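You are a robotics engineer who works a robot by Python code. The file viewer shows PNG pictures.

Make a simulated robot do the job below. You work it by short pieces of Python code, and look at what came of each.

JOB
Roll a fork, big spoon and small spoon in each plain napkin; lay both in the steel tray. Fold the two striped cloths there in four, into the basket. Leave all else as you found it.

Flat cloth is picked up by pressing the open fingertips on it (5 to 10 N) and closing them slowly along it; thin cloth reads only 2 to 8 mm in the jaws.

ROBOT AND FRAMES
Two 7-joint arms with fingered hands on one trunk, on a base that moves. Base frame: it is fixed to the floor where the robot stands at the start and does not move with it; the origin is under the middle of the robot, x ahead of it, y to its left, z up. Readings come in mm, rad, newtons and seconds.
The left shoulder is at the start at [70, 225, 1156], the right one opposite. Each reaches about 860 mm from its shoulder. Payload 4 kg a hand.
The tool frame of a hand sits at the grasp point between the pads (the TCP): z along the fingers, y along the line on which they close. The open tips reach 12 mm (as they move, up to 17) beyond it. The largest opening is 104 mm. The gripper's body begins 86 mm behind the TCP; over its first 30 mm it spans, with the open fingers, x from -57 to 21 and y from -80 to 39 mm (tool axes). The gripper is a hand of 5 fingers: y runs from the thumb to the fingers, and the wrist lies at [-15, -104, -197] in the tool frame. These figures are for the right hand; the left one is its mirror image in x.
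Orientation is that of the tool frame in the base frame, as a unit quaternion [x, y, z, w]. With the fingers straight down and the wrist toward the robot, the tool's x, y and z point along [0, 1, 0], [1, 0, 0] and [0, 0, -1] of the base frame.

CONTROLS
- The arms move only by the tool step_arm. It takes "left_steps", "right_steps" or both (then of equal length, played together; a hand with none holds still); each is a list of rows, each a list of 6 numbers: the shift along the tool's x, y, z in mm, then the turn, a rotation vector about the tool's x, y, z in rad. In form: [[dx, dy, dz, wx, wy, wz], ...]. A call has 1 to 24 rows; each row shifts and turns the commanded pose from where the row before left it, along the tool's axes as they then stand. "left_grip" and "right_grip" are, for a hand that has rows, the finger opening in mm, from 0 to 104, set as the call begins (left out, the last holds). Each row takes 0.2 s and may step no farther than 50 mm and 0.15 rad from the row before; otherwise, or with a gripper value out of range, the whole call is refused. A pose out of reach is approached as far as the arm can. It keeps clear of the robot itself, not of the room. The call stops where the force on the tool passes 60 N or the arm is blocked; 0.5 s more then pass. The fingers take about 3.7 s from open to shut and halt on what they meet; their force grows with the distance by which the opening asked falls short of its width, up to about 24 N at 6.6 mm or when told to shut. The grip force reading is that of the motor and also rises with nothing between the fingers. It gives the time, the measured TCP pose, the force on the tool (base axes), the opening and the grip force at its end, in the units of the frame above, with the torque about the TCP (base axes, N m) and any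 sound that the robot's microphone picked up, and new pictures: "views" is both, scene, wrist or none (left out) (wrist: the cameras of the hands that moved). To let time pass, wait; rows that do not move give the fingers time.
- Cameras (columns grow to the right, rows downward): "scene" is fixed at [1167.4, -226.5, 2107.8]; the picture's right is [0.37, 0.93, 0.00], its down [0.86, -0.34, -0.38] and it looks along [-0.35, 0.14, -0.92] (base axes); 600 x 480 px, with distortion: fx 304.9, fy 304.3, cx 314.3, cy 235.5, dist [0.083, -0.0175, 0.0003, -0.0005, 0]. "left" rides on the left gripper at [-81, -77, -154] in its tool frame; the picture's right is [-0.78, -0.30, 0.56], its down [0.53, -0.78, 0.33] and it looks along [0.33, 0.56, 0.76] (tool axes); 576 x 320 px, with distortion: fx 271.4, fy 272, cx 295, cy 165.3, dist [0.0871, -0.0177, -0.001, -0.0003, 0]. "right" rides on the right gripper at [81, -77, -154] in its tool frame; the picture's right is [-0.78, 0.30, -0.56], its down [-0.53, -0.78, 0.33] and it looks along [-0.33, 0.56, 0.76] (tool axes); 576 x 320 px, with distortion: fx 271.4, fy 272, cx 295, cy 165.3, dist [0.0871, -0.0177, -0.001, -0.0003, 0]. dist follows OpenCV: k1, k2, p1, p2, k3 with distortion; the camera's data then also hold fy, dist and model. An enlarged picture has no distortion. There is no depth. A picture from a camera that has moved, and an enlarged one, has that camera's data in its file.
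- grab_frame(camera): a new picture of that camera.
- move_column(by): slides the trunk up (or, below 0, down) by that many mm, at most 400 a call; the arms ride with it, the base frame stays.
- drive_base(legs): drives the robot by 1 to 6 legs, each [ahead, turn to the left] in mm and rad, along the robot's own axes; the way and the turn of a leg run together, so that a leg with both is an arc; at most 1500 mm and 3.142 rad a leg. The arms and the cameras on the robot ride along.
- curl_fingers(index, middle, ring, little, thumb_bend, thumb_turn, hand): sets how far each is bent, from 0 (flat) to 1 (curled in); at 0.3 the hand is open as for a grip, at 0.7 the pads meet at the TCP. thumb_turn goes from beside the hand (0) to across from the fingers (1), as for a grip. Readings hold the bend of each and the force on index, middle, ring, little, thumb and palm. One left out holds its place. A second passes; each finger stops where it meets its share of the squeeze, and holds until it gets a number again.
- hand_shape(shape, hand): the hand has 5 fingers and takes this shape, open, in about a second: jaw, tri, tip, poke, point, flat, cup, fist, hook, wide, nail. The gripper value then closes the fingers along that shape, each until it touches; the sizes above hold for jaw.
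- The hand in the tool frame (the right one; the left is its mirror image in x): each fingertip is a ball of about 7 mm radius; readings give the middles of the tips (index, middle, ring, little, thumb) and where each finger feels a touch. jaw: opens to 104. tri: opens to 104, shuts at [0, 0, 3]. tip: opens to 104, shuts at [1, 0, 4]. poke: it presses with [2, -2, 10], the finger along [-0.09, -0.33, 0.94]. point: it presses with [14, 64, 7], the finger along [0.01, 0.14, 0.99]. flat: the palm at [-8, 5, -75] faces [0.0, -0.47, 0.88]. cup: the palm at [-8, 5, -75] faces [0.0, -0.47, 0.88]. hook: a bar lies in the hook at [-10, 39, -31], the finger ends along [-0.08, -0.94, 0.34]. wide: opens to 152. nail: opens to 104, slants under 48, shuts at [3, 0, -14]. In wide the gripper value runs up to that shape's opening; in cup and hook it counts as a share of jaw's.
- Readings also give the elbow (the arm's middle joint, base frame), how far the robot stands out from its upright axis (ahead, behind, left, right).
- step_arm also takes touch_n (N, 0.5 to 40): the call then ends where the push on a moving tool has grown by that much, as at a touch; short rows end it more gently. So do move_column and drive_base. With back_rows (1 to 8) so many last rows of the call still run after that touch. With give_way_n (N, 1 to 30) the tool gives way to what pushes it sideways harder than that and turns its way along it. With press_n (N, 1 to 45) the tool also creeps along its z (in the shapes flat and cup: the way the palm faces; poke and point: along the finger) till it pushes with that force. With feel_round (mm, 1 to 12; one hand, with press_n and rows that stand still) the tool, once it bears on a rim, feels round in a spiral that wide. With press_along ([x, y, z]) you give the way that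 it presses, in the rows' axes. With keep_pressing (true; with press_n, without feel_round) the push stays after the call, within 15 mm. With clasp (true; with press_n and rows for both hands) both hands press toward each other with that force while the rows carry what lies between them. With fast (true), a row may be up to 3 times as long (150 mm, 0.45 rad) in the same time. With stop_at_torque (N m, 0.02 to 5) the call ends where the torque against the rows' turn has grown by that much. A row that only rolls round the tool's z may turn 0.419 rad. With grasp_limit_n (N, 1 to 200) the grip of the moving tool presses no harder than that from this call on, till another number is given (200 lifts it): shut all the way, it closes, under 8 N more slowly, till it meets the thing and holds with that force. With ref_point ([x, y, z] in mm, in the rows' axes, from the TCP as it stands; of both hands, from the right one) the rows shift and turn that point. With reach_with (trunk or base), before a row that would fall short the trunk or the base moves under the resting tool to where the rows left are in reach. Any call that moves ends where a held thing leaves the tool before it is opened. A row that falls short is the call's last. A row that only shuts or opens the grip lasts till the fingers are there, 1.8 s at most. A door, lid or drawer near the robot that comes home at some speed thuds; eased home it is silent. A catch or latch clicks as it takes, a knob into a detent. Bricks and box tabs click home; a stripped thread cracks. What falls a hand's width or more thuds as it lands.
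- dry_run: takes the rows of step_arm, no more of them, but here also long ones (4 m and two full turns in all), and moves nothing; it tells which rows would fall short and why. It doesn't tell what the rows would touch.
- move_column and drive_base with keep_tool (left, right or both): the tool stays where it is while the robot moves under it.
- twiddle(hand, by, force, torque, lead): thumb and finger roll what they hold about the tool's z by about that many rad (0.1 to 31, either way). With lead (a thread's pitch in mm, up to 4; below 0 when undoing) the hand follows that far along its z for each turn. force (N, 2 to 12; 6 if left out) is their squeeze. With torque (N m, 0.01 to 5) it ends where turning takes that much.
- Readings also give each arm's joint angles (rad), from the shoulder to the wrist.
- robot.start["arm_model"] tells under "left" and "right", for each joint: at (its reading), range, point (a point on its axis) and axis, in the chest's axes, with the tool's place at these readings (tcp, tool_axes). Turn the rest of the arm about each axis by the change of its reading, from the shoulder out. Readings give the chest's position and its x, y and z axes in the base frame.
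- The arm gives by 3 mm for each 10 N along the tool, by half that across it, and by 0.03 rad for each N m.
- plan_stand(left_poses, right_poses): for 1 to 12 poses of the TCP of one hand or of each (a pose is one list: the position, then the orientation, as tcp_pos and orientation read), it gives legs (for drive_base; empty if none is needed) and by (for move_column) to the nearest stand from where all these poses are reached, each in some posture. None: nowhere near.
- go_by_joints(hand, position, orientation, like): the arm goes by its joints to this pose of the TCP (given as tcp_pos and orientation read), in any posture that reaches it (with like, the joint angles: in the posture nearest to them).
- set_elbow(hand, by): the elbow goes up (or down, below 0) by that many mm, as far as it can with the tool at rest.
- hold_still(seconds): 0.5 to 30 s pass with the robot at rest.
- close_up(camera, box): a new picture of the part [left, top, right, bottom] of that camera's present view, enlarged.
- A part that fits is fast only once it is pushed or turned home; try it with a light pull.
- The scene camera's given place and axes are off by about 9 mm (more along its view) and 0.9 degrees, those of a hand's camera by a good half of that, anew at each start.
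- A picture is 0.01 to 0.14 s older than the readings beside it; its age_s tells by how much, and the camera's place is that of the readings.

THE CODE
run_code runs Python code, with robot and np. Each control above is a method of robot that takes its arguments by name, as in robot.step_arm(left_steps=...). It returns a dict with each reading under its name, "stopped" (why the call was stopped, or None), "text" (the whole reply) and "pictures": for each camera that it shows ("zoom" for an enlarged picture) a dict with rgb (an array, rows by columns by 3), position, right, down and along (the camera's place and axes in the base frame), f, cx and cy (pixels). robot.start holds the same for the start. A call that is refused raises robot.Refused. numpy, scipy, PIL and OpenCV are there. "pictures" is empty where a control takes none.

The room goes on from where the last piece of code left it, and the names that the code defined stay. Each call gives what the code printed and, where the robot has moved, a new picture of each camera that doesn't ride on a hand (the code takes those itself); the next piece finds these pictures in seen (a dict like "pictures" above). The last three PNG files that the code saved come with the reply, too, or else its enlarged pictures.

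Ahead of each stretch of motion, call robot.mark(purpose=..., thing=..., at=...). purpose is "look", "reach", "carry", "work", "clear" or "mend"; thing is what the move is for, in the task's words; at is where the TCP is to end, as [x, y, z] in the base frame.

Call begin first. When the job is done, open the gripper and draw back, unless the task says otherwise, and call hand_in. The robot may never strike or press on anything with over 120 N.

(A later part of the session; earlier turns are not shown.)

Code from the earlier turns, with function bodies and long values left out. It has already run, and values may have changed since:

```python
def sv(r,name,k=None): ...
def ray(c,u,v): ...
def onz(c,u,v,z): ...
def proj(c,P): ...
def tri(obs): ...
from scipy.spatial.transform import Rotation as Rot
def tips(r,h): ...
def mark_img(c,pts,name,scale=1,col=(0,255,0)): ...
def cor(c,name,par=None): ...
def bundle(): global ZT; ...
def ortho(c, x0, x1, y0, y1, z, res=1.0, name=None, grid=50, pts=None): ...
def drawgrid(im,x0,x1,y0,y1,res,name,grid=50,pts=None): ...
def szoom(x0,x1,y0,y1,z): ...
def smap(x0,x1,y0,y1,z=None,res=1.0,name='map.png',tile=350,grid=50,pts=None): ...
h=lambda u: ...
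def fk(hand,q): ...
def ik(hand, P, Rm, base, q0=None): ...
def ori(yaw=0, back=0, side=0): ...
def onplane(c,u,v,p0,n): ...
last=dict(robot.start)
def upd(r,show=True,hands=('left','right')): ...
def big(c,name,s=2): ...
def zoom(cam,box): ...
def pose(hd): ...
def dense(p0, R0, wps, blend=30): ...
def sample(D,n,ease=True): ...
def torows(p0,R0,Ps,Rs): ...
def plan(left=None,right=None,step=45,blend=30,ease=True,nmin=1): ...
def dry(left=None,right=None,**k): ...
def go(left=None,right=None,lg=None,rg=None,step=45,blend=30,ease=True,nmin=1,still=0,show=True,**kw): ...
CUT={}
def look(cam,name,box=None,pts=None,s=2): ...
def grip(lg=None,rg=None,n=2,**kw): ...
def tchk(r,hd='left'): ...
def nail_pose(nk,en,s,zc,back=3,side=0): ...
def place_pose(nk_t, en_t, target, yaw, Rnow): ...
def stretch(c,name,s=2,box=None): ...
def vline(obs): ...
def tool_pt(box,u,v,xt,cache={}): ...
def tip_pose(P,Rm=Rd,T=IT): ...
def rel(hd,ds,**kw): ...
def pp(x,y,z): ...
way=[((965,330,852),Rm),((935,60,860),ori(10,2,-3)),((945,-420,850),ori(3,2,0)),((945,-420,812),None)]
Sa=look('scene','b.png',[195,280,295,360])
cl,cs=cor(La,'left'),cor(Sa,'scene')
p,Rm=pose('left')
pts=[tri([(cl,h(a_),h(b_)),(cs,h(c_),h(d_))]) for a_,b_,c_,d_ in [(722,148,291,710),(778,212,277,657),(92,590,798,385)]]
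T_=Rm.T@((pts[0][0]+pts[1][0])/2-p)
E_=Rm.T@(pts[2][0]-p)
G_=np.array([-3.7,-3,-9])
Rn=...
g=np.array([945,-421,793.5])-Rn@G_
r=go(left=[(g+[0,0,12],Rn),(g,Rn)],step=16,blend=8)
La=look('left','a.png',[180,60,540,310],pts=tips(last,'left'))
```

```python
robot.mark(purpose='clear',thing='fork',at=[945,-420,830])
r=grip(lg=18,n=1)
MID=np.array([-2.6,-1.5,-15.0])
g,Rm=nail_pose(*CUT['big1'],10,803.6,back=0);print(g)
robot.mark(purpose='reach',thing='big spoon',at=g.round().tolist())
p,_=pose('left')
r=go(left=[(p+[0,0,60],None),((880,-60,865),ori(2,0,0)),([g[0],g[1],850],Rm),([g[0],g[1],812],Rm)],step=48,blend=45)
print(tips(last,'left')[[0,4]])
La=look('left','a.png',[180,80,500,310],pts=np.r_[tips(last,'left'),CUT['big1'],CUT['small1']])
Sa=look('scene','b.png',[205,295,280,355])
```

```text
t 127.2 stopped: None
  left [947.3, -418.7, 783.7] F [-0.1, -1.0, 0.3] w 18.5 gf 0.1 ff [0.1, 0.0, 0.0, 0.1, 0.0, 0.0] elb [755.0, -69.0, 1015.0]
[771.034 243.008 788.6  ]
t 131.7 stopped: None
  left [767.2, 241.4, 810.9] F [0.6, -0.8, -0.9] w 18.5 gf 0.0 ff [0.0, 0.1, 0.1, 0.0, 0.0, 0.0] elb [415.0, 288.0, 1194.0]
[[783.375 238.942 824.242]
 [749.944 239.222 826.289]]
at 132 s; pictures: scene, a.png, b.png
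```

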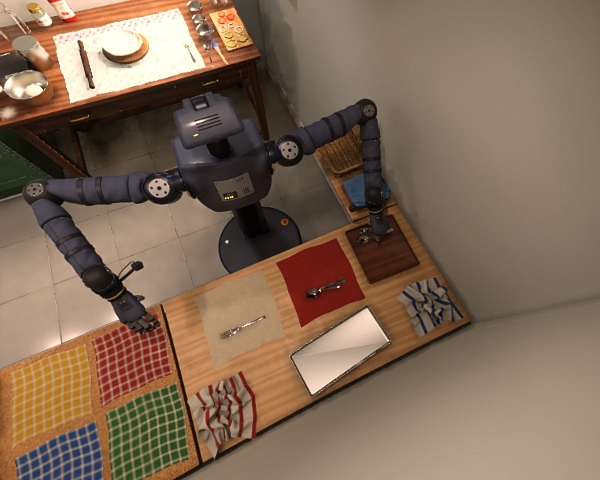

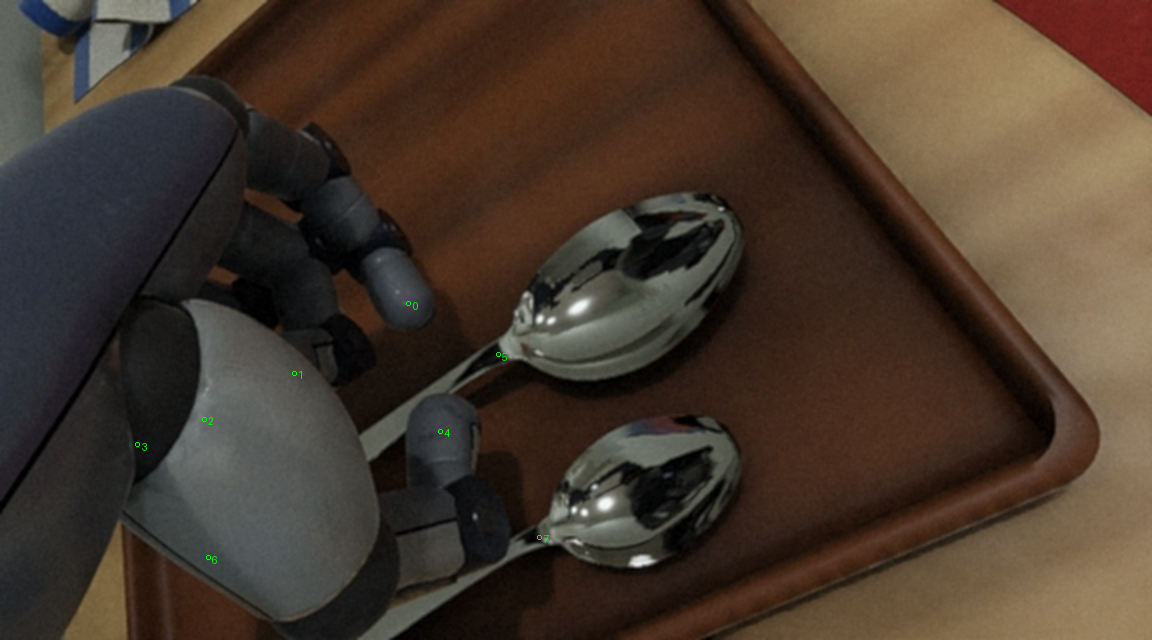

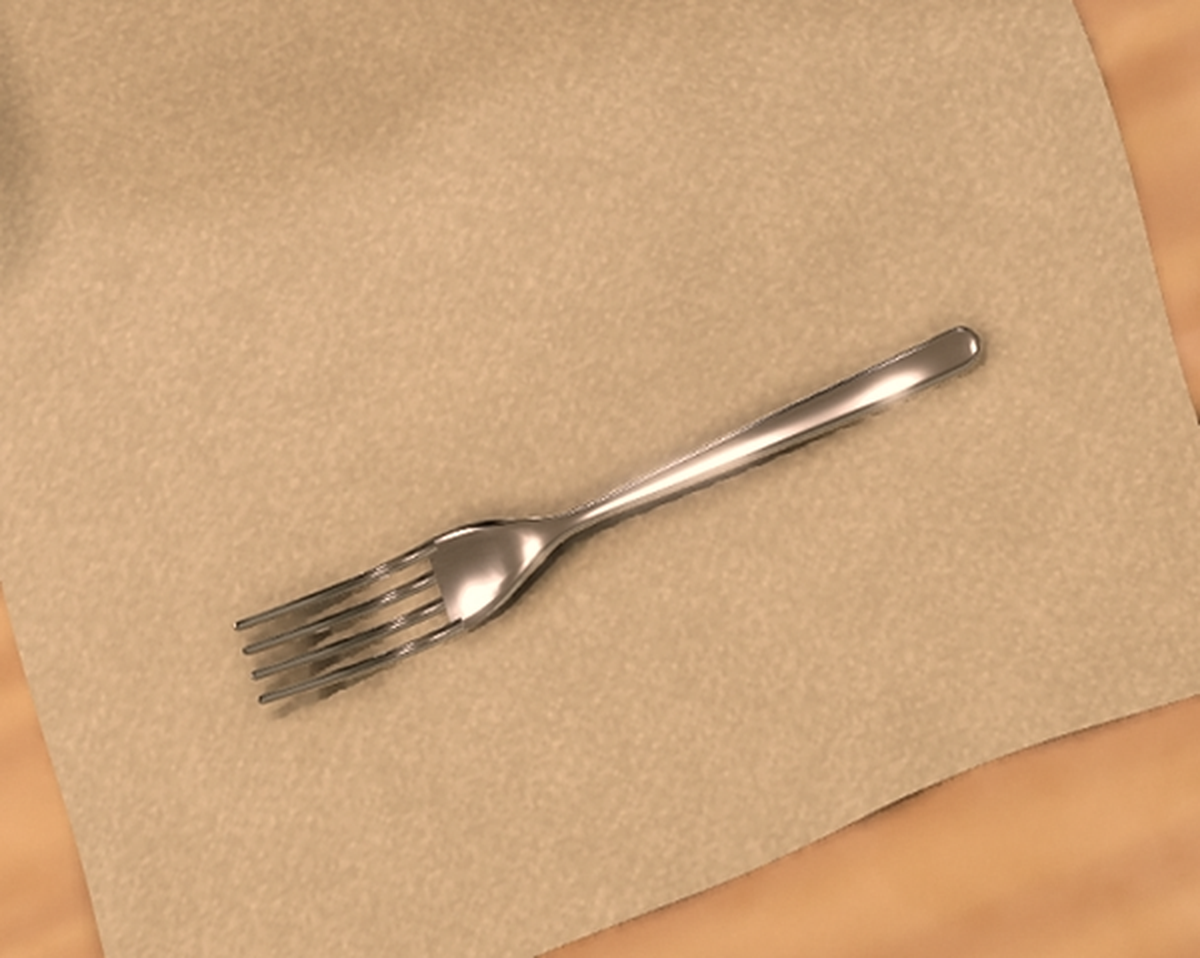

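```python
cs=cor(Sa,'scene')
FT=onz(cs,h(248),h(663),799);FN=onz(cs,h(565),h(528),793);FEn=onz(cs,h(980),h(340),785);print(FT,FN,FEn)
r=go(left=[(g,Rm)],step=9)
print(g,tips(last,'left')[[0,4]],r.get('left_touch'))
La=look('left','a.png',[220,110,400,250],pts=np.r_[tips(last,'left'),CUT['big1']])
```

```text
[ 951.063 -511.946  799.   ] [ 946.405 -430.046  793.   ] [ 937.37  -317.954  785.   ]
t 132.8 stopped: None
  left [771.9, 243.7, 788.7] F [0.4, -1.3, -0.1] w 18.5 gf 0.1 ff [0.0, 0.0, 0.1, 0.0, 0.1, 0.1] elb [429.0, 291.0, 1183.0]
[771.034 243.008 788.6  ] [[788.017 240.991 802.064]
 [754.584 241.538 804.024]] None
at 133 s; pictures: scene, a.png
```

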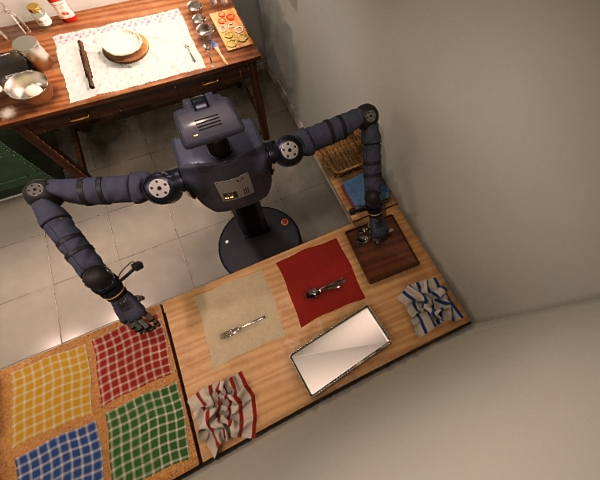

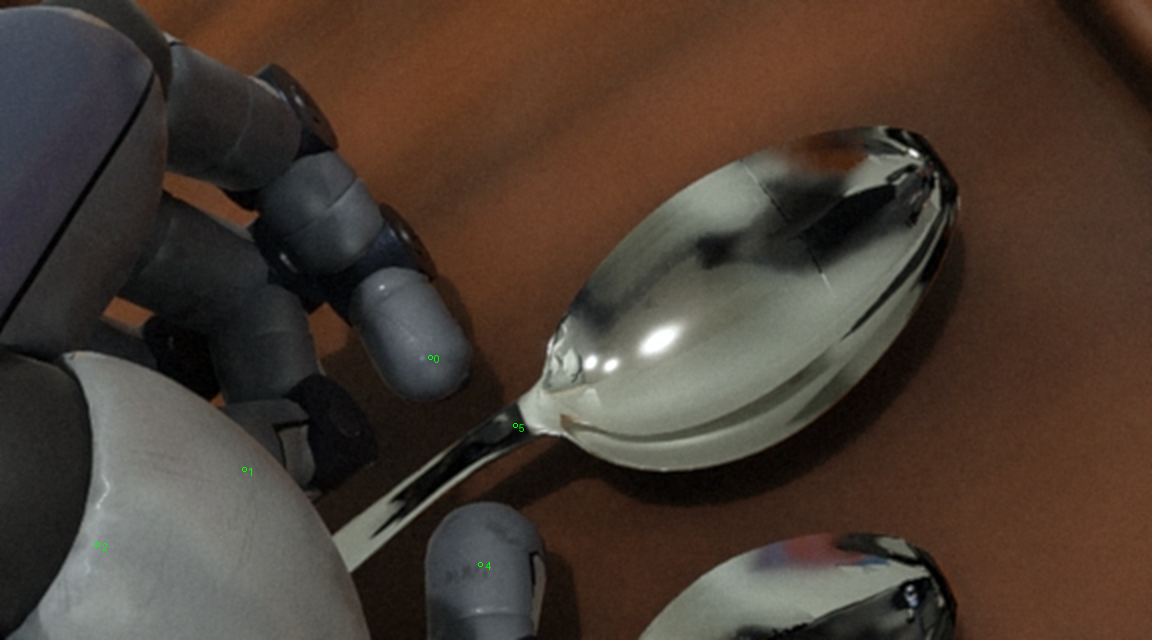

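```python
r=rel('left',[(-1,-1.8,0.6)]+[(0,0,0)]*7,left_grip=0,grasp_limit_n=6);print(r['left_fingertips'],r.get('left_touch'))
if r.get('left_touch') and r['left_touch'][0] and r['left_touch'][4]:
    robot.mark(purpose='carry',thing='big spoon',at=[950,-425,793])
    r=go(left=[(pose('left')[0]+[0,0,35],None)],step=10);print(r['left_fingertips'],r.get('left_touch'))
La=look('left','a.png',[180,80,500,310],pts=tips(last,'left'))
Sa=look('scene','b.png',[345,205,415,261])
```

```text
t 134.6 stopped: None
  left [770.9, 241.7, 790.2] F [0.0, -0.2, 1.4] w 0.9 gf 5.4 ff [3.6, 0.0, 0.1, 0.0, 3.8, 0.0] elb [427.0, 290.0, 1184.1]
[[-3.8, 4.3, -13.5], [7.8, -3.4, -54.3], [24.2, -7.0, -60.9], [36.1, -7.9, -67.0], [-2.6, -11.5, -15.6]] [[-3.7, -0.1, -11.9], None, None, None, [-3.2, -5.3, -11.7]]
t 136.0 stopped: None
  left [770.8, 242.1, 824.0] F [0.1, -0.7, -0.1] w 0.0 gf 5.3 ff [2.9, 0.1, 0.0, 0.0, 4.1, 0.0] elb [412.0, 287.0, 1199.0]
[[-3.8, 4.3, -13.5], [7.6, -3.2, -55.9], [25.0, -6.5, -61.9], [36.3, -7.5, -67.4], [-2.6, -11.5, -15.6]] [[-4.5, -1.5, -10.9], None, None, None, [-4.1, -5.7, -8.5]]
at 136 s; pictures: scene, a.png, b.png
```

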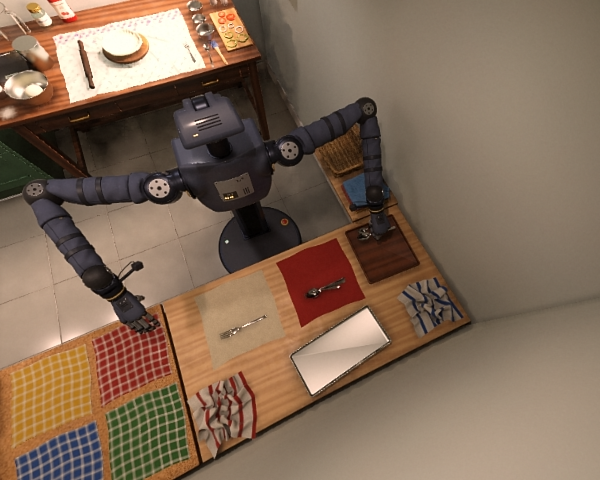

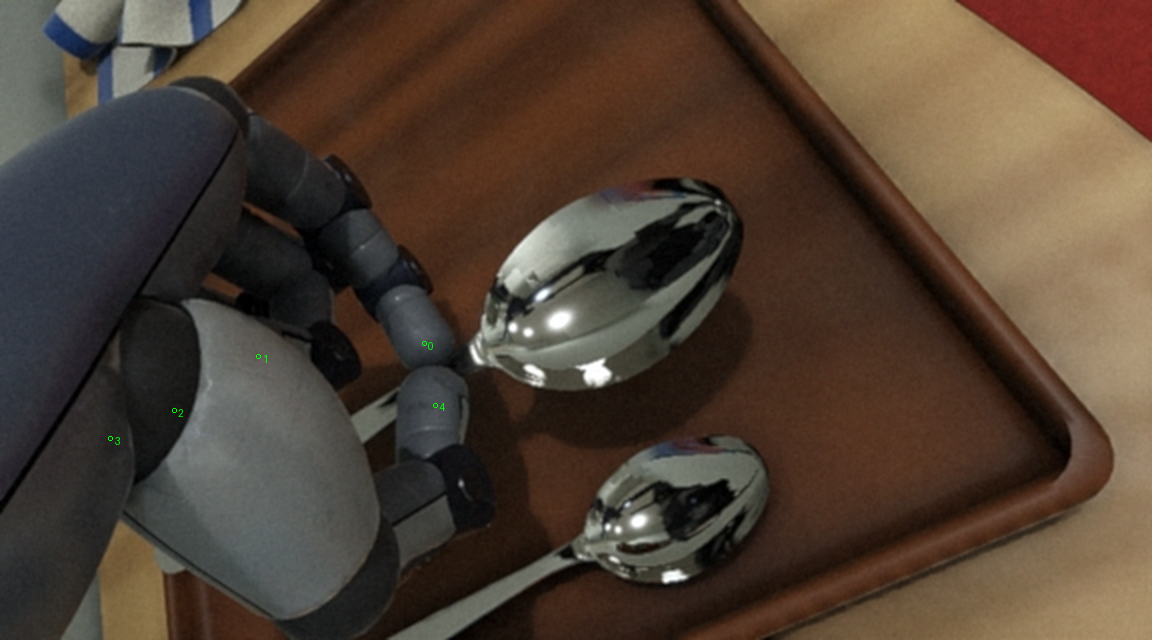

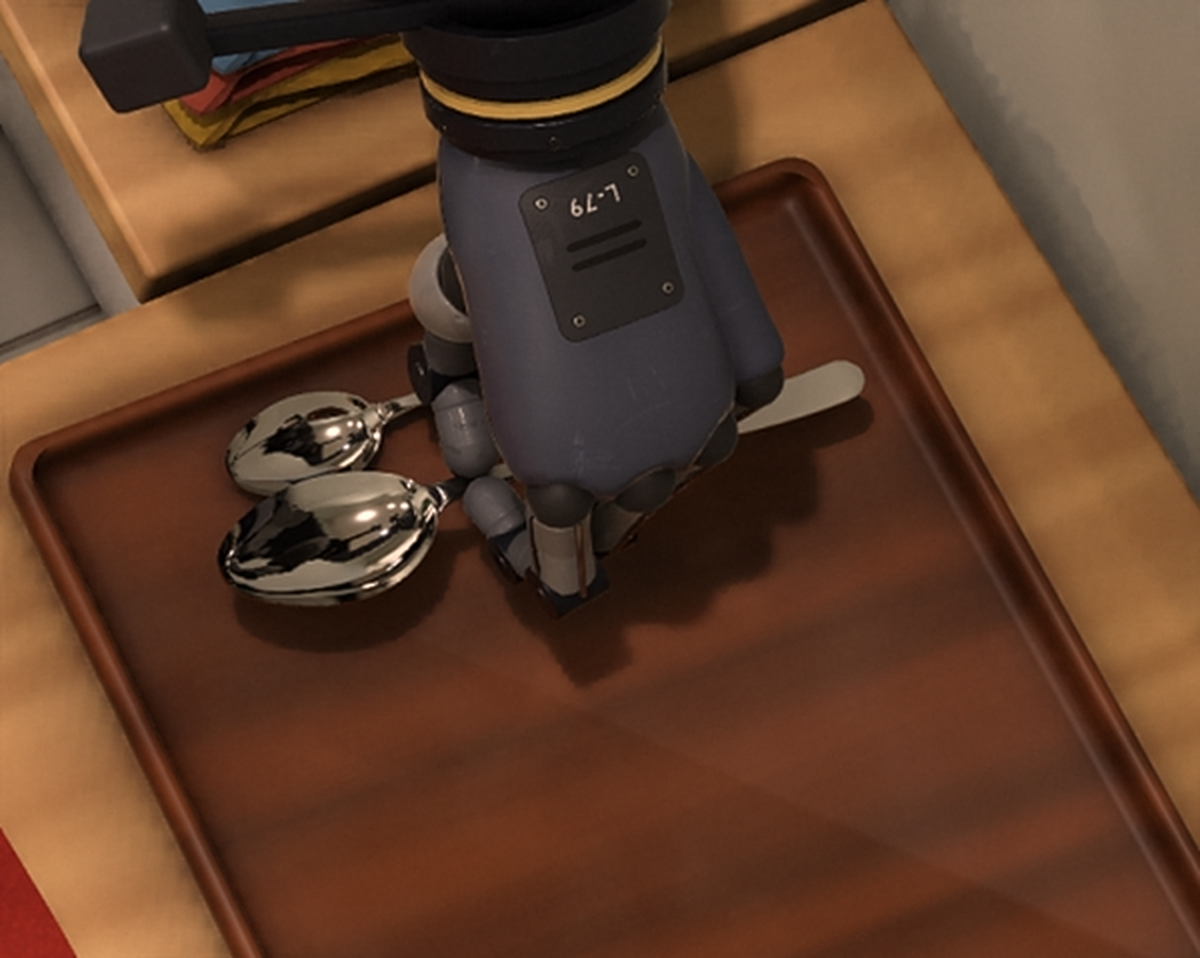

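```python
cl,cs=cor(La,'left'),cor(Sa,'scene')
p,Rm=pose('left')
pts=[tri([(cl,h(a_),h(b_)),(cs,h(c_),h(d_))]) for a_,b_,c_,d_ in [(733,200,221,568),(474,353,443,496),(156,568,863,376)]]
HELD=[Rm.T@(P_-p) for P_,e in pts];print(HELD)
g,Rn=place_pose(HELD[1],HELD[2],(946.8,-436,805),4.2,Rm);print(g)
r=go(left=[(p+[10,-10,25],None),((900,-80,858),Rn),([g[0],g[1],845],Rn),(g+[0,0,14],None)],step=34,blend=45);print(r['left_fingertips'],r.get('left_touch'))
if not r['stopped']:
    r=go(left=[(g,Rn)],step=7);print(pose('left')[0]-g)
La=look('left','a.png',[180,80,500,310],pts=tips(last,'left'))
Sa=look('scene','b.png',[205,295,280,355])
```

```text
[array([-77.793,  -6.882, -13.945]), array([-13.951,  -3.996, -12.303]), array([114.365,   0.95 ,   3.153])]
[ 949.257 -421.666  792.733]
t 141.4 stopped: None
  left [946.5, -423.2, 803.7] F [-1.0, -0.1, -0.3] w 0.0 gf 4.5 ff [5.2, 0.0, 0.0, 0.1, 7.4, 0.0] elb [752.0, -124.0, 1032.0]
[[-4.4, 3.6, -13.4], [7.6, -3.2, -55.9], [25.1, -4.5, -62.8], [36.3, -7.5, -67.4], [-2.6, -11.3, -15.1]] [[-3.1, -1.0, -8.9], None, None, None, [-4.3, -5.6, -8.9]]
t 142.1 stopped: None
  left [949.5, -421.7, 793.3] F [0.4, -0.5, -1.2] w 0.0 gf 5.6 ff [6.6, 0.1, 0.0, 0.0, 7.6, 0.0] elb [748.9, -126.0, 1027.0]
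[ 0.243 -0.034  0.567]
at 142 s; pictures: scene, a.png, b.png
```

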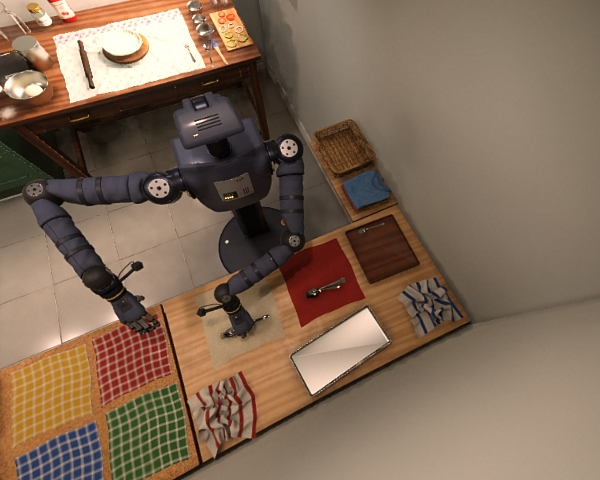

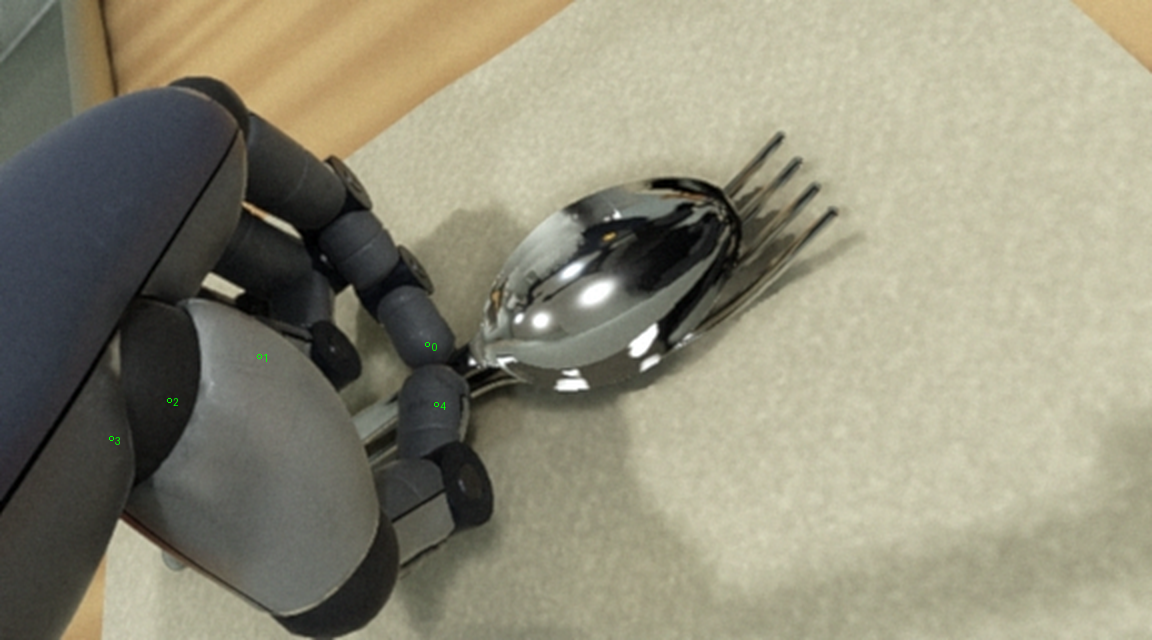

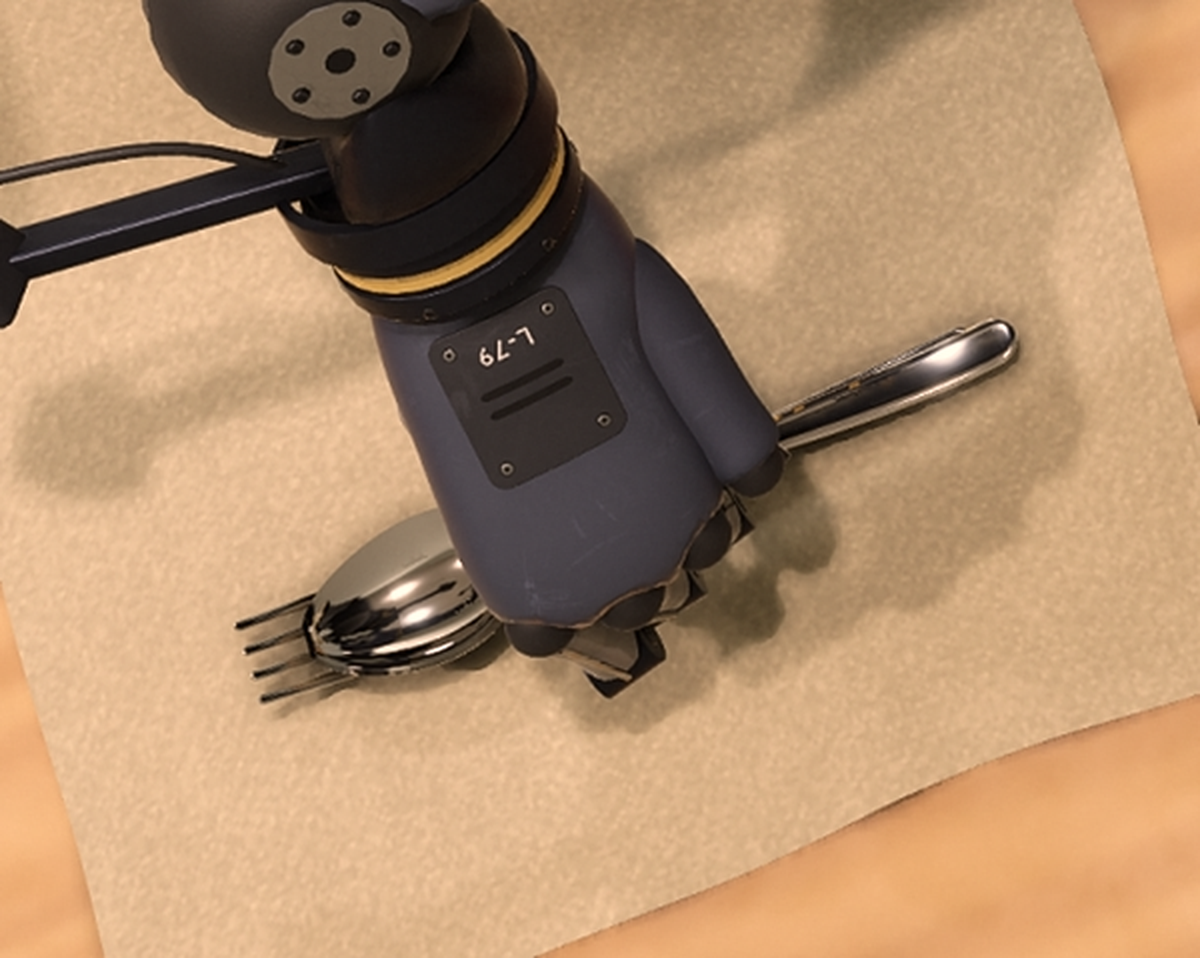

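```python
robot.mark(purpose='clear',thing='big spoon',at=[950,-422,840])
r=rel('left',[(0,-1,-1.5)]+[(0,0,0)]*5,left_grip=18)
Ss=look('scene','c.png',[345,205,415,261])
cs=cor(Ss,'scene');print(proj(cs,CUT['small1'])*2)
g,Rm=nail_pose(*CUT['small1'],12,800.2,back=-1);print(g)
robot.mark(purpose='reach',thing='small spoon',at=g.round().tolist())
p,_=pose('left')
r=go(left=[(p+[0,0,55],None),((870,-60,865),ori(2,0,0)),([g[0],g[1],845],Rm),([g[0],g[1],805],Rm)],step=48,blend=45)
r=go(left=[(g,Rm)],step=8)
print(g,tips(last,'left')[[0,4]],r.get('left_touch'))
La=look('left','a.png',[220,110,400,250],pts=np.r_[tips(last,'left'),CUT['small1']])
Sa=look('scene','b.png',[205,295,280,355])
```

```text
t 143.6 stopped: None
  left [949.4, -422.0, 791.0] F [-0.4, -1.9, -0.8] w 18.5 gf 0.1 ff [0.0, 0.1, 0.0, 0.0, 0.1, 0.1] elb [748.0, -126.0, 1026.0]
[[386.619 409.858]
 [678.204 312.996]]
[728.12  251.992 785.176]
t 147.9 stopped: None
  left [725.9, 251.3, 804.5] F [0.2, -0.6, -0.3] w 18.3 gf 0.0 ff [0.0, 0.0, 0.0, 0.0, 0.1, 0.0] elb [398.0, 283.0, 1214.0]
t 149.1 stopped: None
  left [728.0, 251.8, 786.0] F [0.3, 0.2, 3.2] w 18.3 gf 0.0 ff [0.0, 0.0, 0.0, 0.0, 2.8, 0.1] elb [404.0, 286.0, 1200.0]
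[728.12  251.992 785.176] [[745.557 248.99  798.556]
 [712.902 249.581 803.103]] [None, None, None, None, [-1.7, -23.9, -8.6]]
at 149 s; pictures: scene, c.png, a.png, b.png
```

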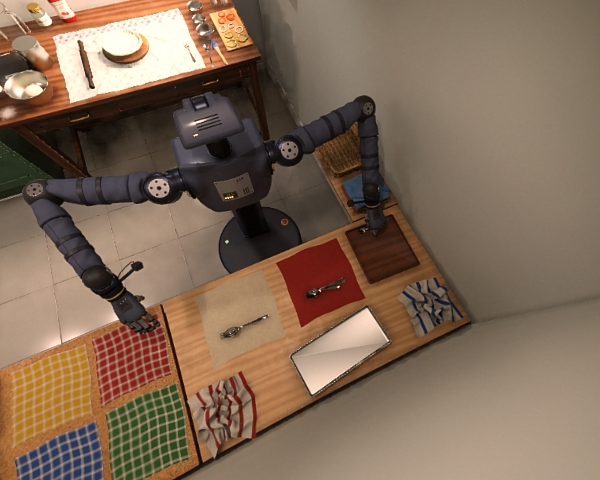

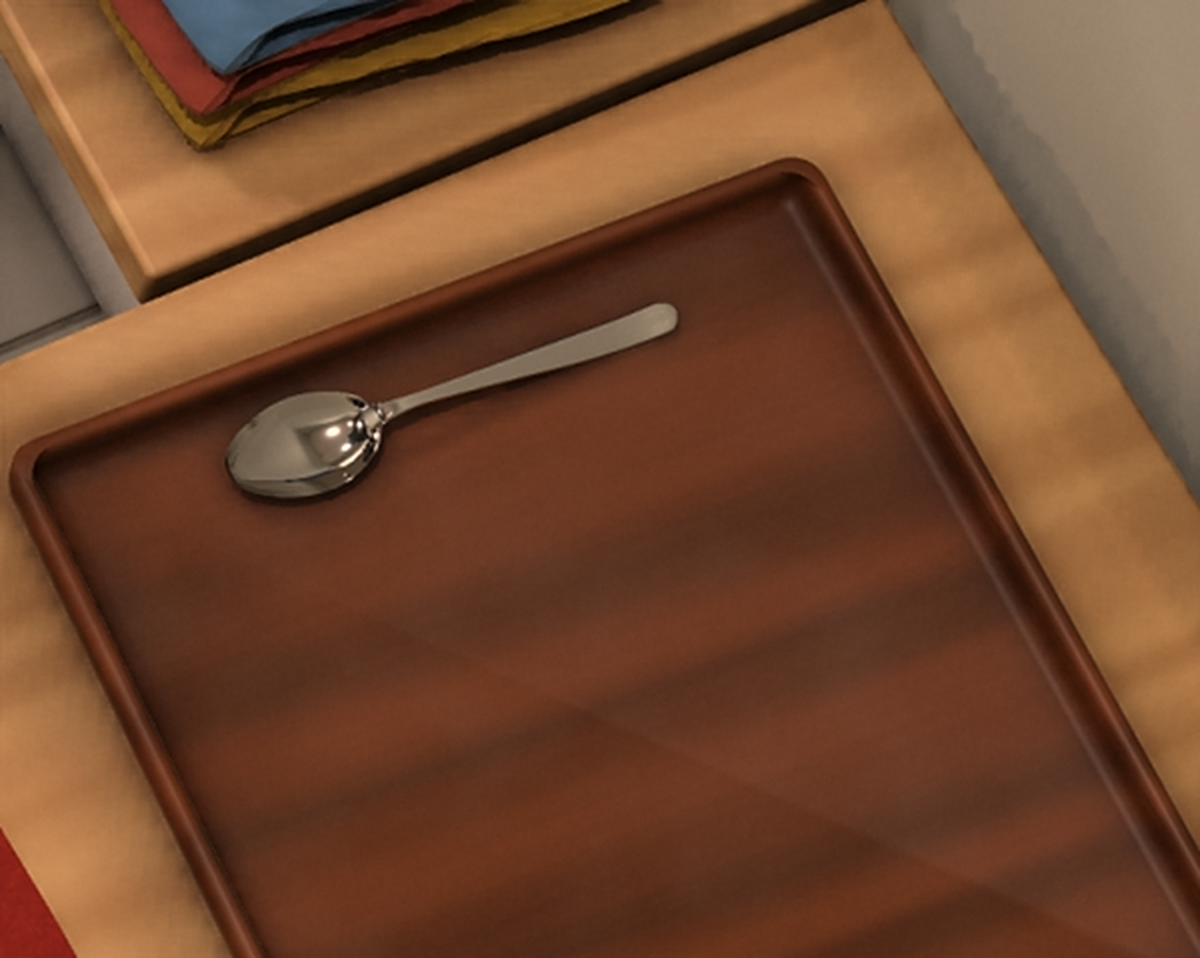

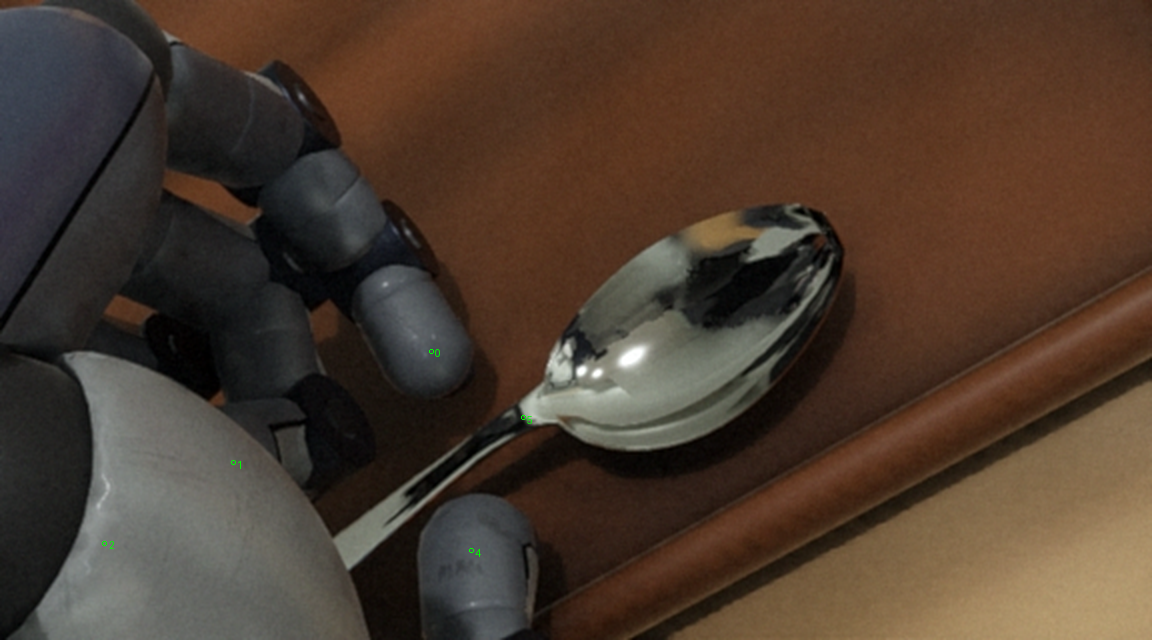

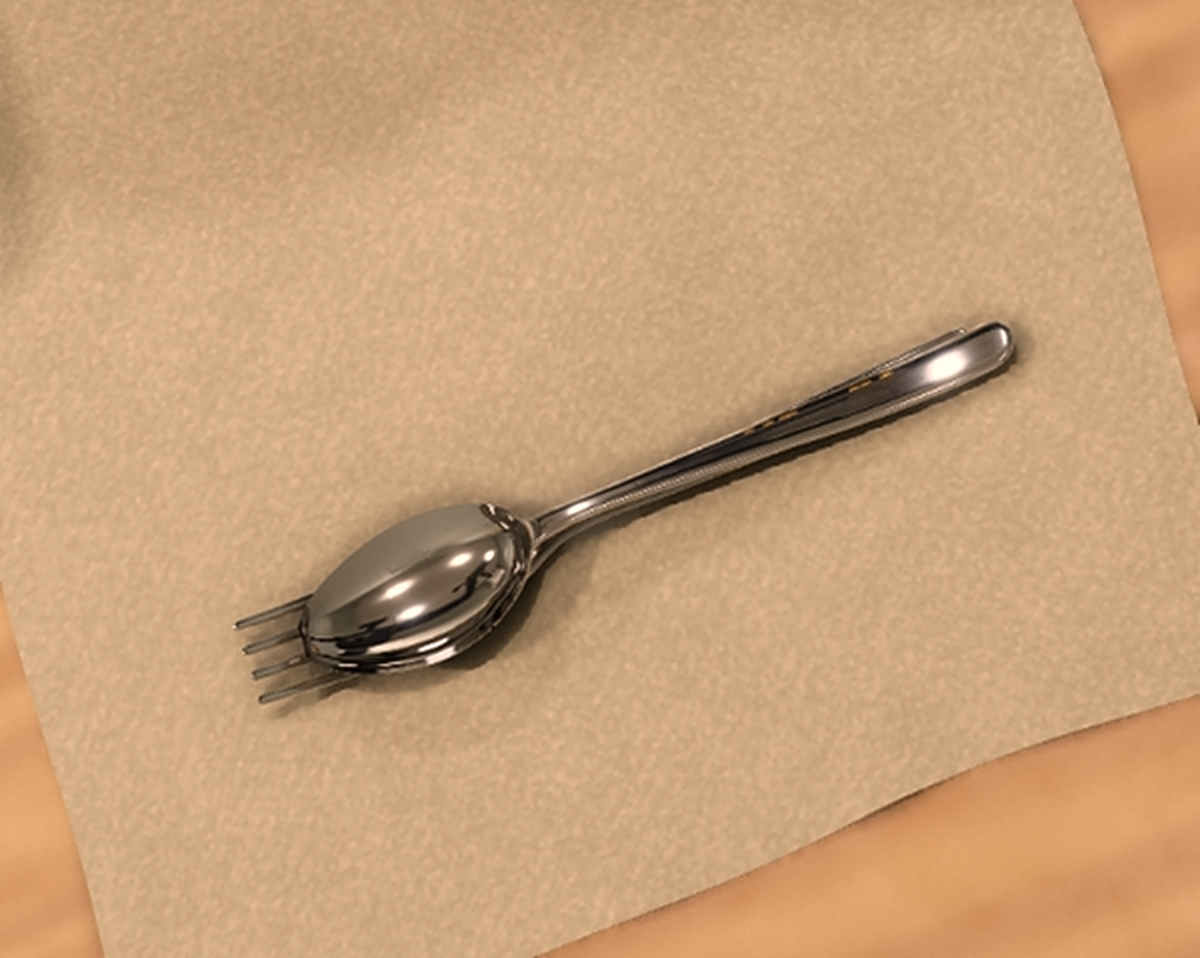

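```python
cs=cor(Sa,'scene')
BN=onz(cs,h(535),h(531),804);BE=onz(cs,h(1015),h(338),787);BT=onz(cs,h(303),h(638),805);print(BN,BE,BT)
r=rel('left',[(1.5,-0.5,0.7),(1.5,0,0.6)]+[(0,0,0)]*6,left_grip=0,grasp_limit_n=6);print(r['left_fingertips'],r.get('left_touch'))
if r.get('left_touch') and r['left_touch'][0] and r['left_touch'][4]:
    robot.mark(purpose='carry',thing='small spoon',at=[950,-430,800])
    r=go(left=[(pose('left')[0]+[0,0,35],None)],step=10);print(r['left_fingertips'],r.get('left_touch'))
La=look('left','a.png',[180,80,500,310],pts=tips(last,'left'))
Sa=look('scene','b.png',[345,200,415,256])
```

```text
[ 946.271 -435.525  804.   ] [ 940.414 -309.152  787.   ] [ 951.041 -496.318  805.   ]
t 150.9 stopped: None
  left [731.4, 251.1, 786.5] F [-0.3, -0.5, 1.3] w 0.0 gf 5.2 ff [4.7, 0.0, 0.0, 0.1, 5.0, 0.0] elb [405.0, 286.0, 1199.0]
[[-4.4, 5.5, -12.6], [8.9, -4.1, -54.0], [25.1, -6.4, -60.2], [36.6, -8.0, -67.0], [-2.8, -10.1, -15.9]] [[-4.5, 0.3, -9.8], None, None, None, [-2.8, -5.1, -11.4]]
t 152.4 stopped: None
  left [730.9, 251.3, 820.9] F [-0.7, -0.8, -1.4] w 0.0 gf 5.3 ff [8.7, 0.0, 0.0, 0.0, 7.6, 0.0] elb [394.0, 281.0, 1222.0]
[[-4.4, 4.5, -13.0], [8.6, -2.0, -56.9], [25.3, -5.4, -64.9], [37.4, -6.2, -70.1], [-2.3, -10.0, -15.1]] [[-1.5, -1.2, -8.6], None, None, None, [-2.9, -4.9, -8.9]]
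at 152 s; pictures: scene, a.png, b.png
```

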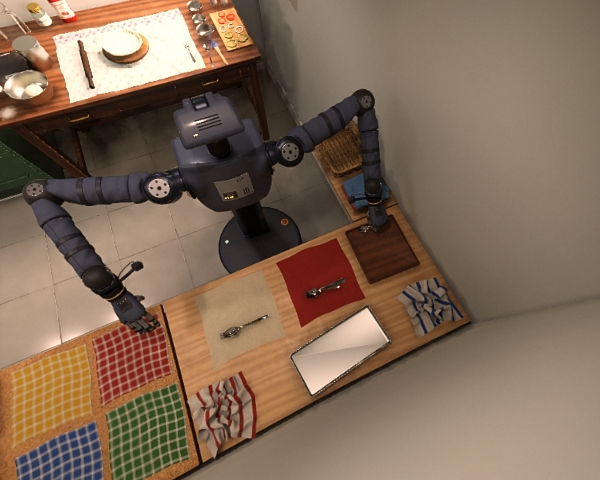

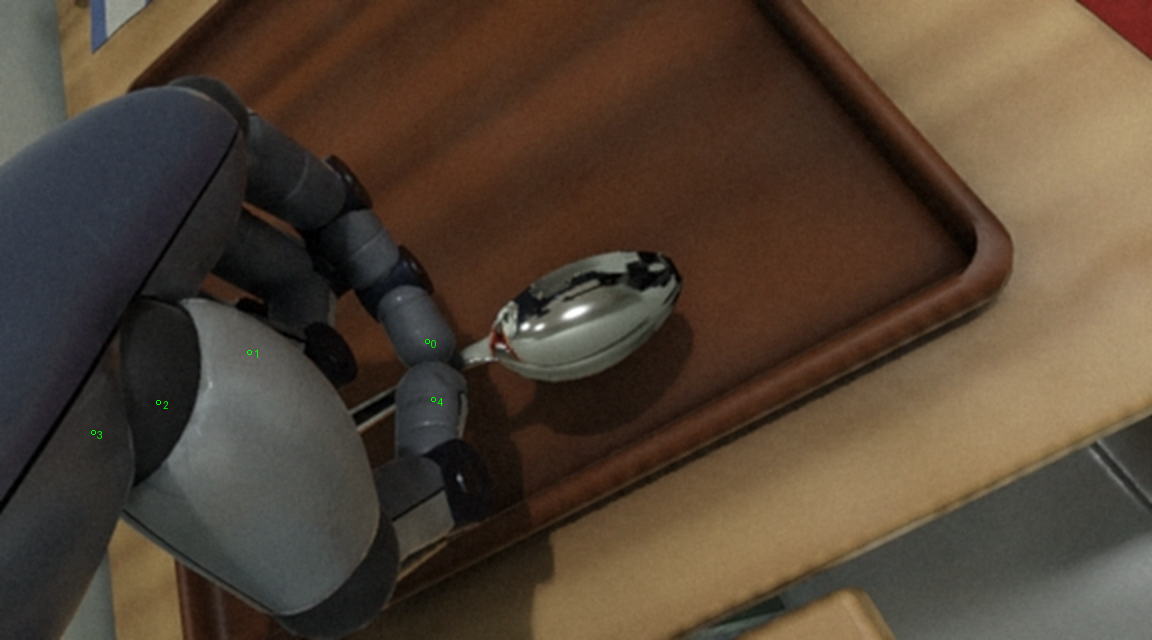

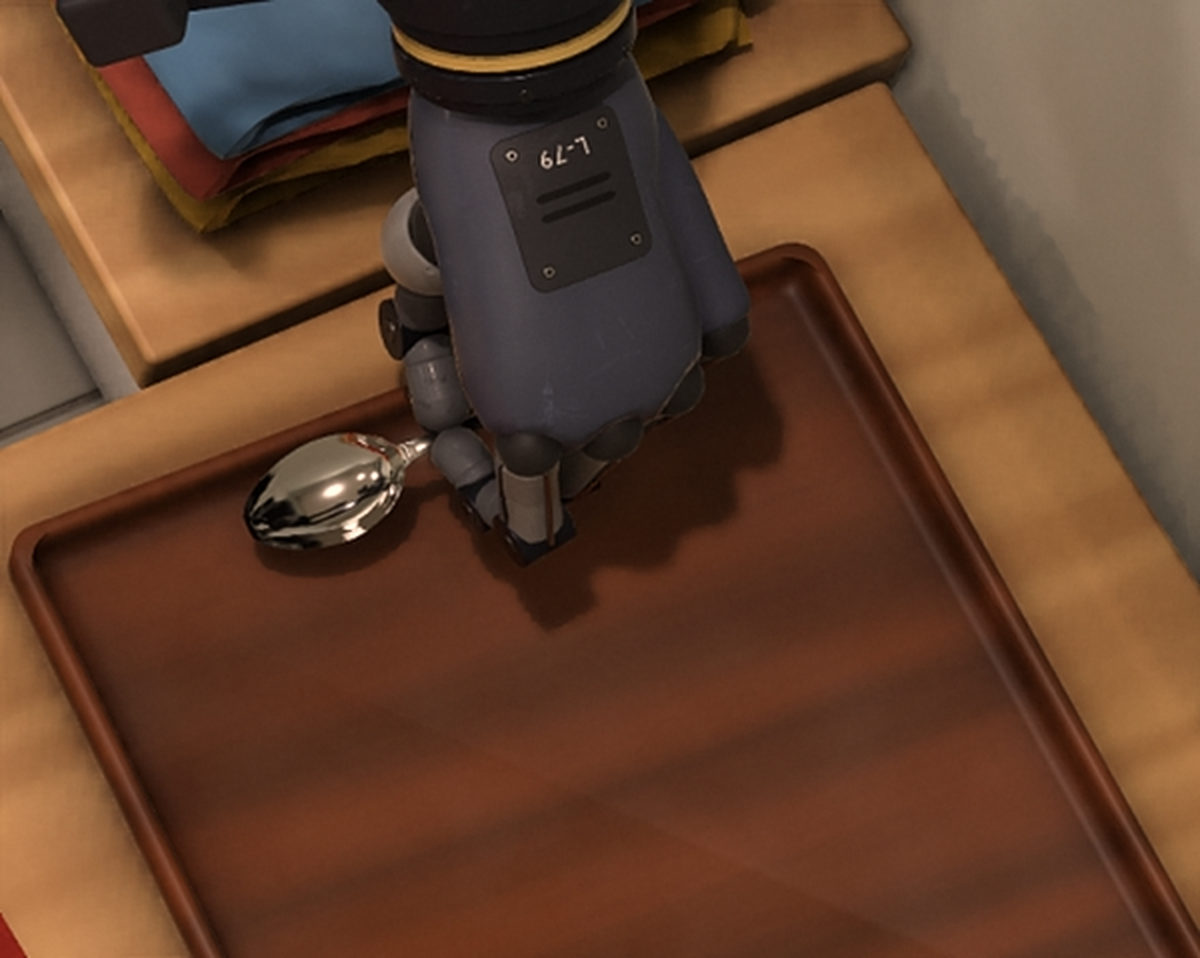

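```python
cl,cs=cor(La,'left'),cor(Sa,'scene')
p,Rm=pose('left')
pts=[tri([(cl,h(a_),h(b_)),(cs,h(c_),h(d_))]) for a_,b_,c_,d_ in [(680,272,247,526),(485,350,409,452)]]
T_,N_=[Rm.T@(P_-p) for P_,e in pts];print(pts,T_,N_)
pitch=np.degrees(np.arctan2(pts[1][0][2]-pts[0][0][2],46));print(pitch)
Rl=Rot.from_euler('x',-min(15,max(0,pitch-5)),degrees=True).as_matrix()@Rm
yawp=3.3;d=np.array([-np.sin(np.radians(yawp)),np.cos(np.radians(yawp)),0])
tgt=(BN+BT)/2+26*d;tgt[2]=812
g,Rn=place_pose(N_,N_+(N_-T_),tgt,yawp,Rl);print(tgt,g,g+Rn@T_)
r=go(left=[(p+[15,-10,25],None),((900,-80,860),Rn),([g[0],g[1],848],Rn),(g+[0,0,16],None)],step=34,blend=45);print(r['left_fingertips'],r.get('left_touch'))
if not r['stopped']:
    r=go(left=[(g+[0,0,2],Rn)],step=7);print(pose('left')[0]-g)
La=look('left','a.png',[180,80,500,310],pts=tips(last,'left'))
Sa=look('scene','b.png',[205,295,280,355])
```

```text
[(array([727.526, 191.823, 816.294]), [0.5864978012386405, 0.58649780123871]), (array([728.038, 236.357, 830.757]), [0.9840343722784265, 0.984034372278445])] [-59.33   -5.299   4.692] [-14.834  -3.562  -9.794]
17.454368795291025
[ 947.16  -439.965  812.   ] [ 949.161 -427.333  799.152] [ 949.843 -486.496  807.481]
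t 158.3 stopped: None
  left [948.7, -428.1, 816.2] F [-0.8, -0.2, 0.5] w 0.0 gf 6.2 ff [10.7, 0.0, 0.1, 0.0, 8.2, 0.1] elb [763.0, -81.0, 1037.0]
[[-4.4, 4.5, -13.0], [8.5, -1.8, -58.2], [24.9, -4.3, -65.0], [37.4, -6.2, -70.1], [-2.3, -10.0, -15.1]] [[-2.5, 0.1, -9.0], None, None, None, [-3.3, -4.7, -8.5]]
t 159.4 stopped: None
  left [949.7, -427.1, 801.1] F [-0.8, 0.6, -1.1] w 0.0 gf 6.1 ff [10.8, 0.0, 0.0, 0.1, 8.2, 0.1] elb [760.0, -83.0, 1030.0]
[0.539 0.233 1.948]
at 159 s; pictures: scene, a.png, b.png
```

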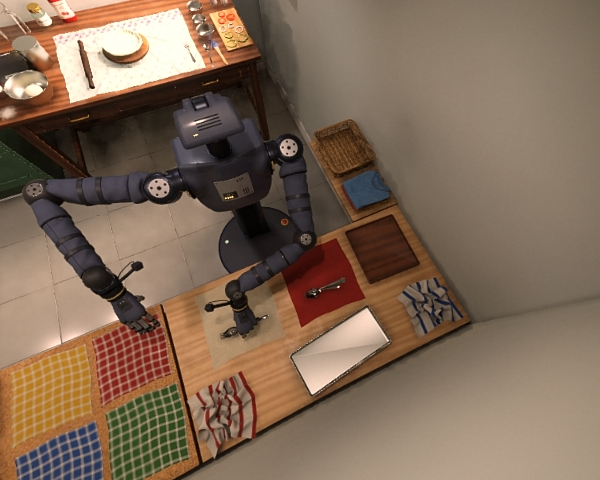

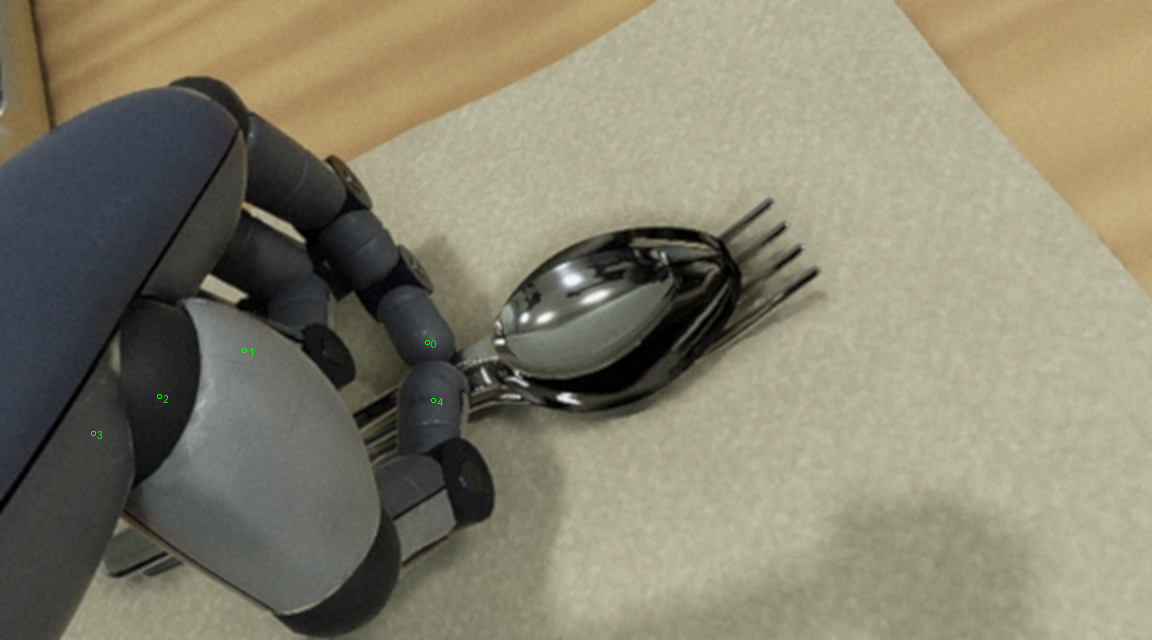

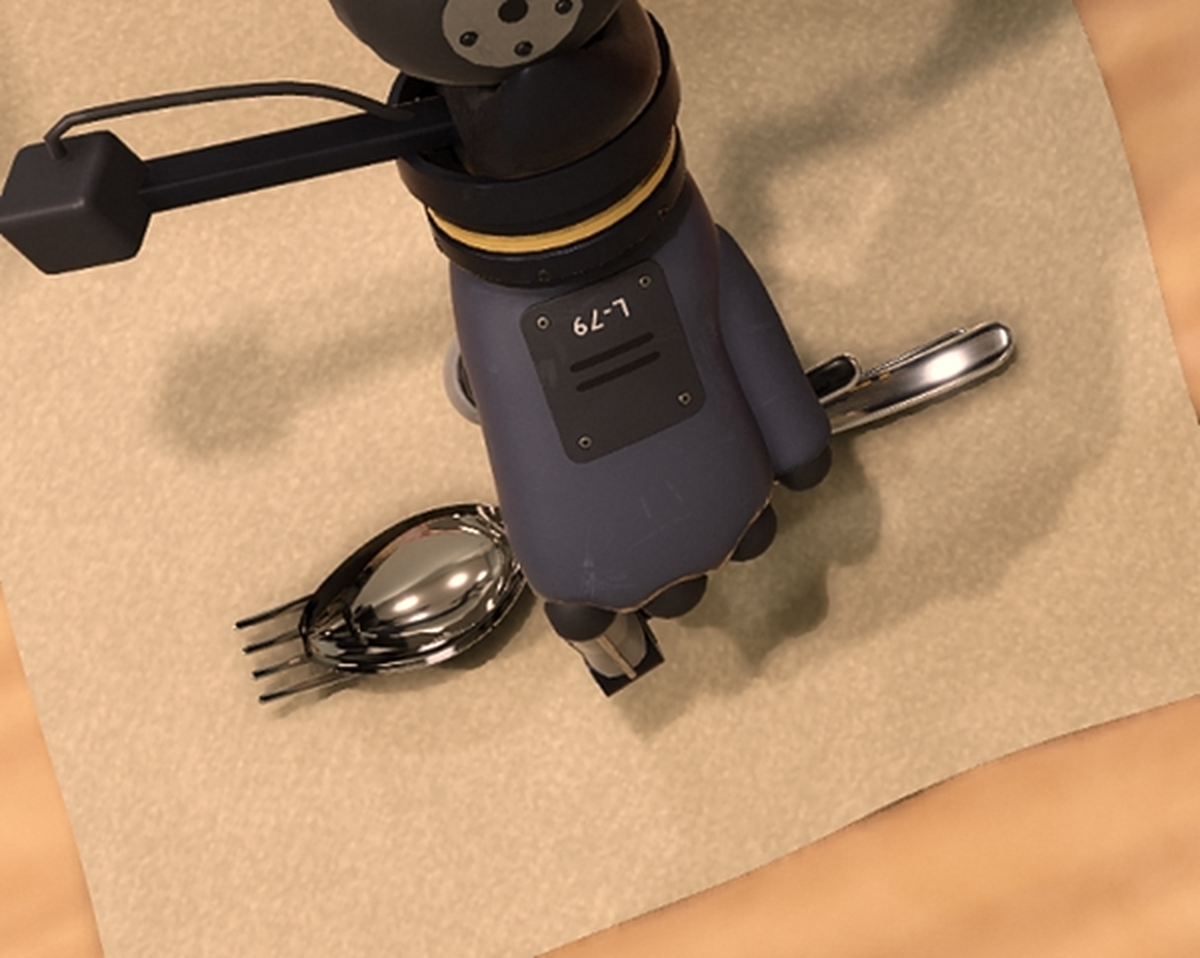

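```python
r=rel('left',[(0,0,-2),(0,0,-1.5)])
robot.mark(purpose='clear',thing='small spoon',at=[960,-310,880])
r=grip(lg=19,n=1)
p,_=pose('left')
r=go(left=[(p+[0,0,50],None),((975,-305,875),ori(-35,0,0))],step=40,blend=30)
M=smap(690,1100,-620,150,z=790,res=.6,name='map.png',grid=50)
La=look('left','a.png')
```

```text
t 160.3 stopped: None
  left [949.7, -426.9, 797.1] F [-1.2, -0.2, -1.3] w 0.0 gf 6.4 ff [10.9, 0.0, 0.1, 0.0, 8.2, 0.0] elb [759.0, -84.0, 1028.0]
t 162.0 stopped: None
  left [949.4, -427.4, 797.6] F [-1.2, -0.3, -1.2] w 18.7 gf 0.1 ff [0.1, 0.0, 0.1, 0.0, 0.1, 0.1] elb [759.0, -84.0, 1028.0]
t 164.0 stopped: None
  left [974.4, -304.3, 875.3] F [-0.8, -0.9, -0.6] w 18.7 gf 0.1 ff [0.0, 0.1, 0.1, 0.1, 0.1, 0.0] elb [773.0, 52.0, 1099.0]
at 164 s; pictures: scene, map.png, a.png
```

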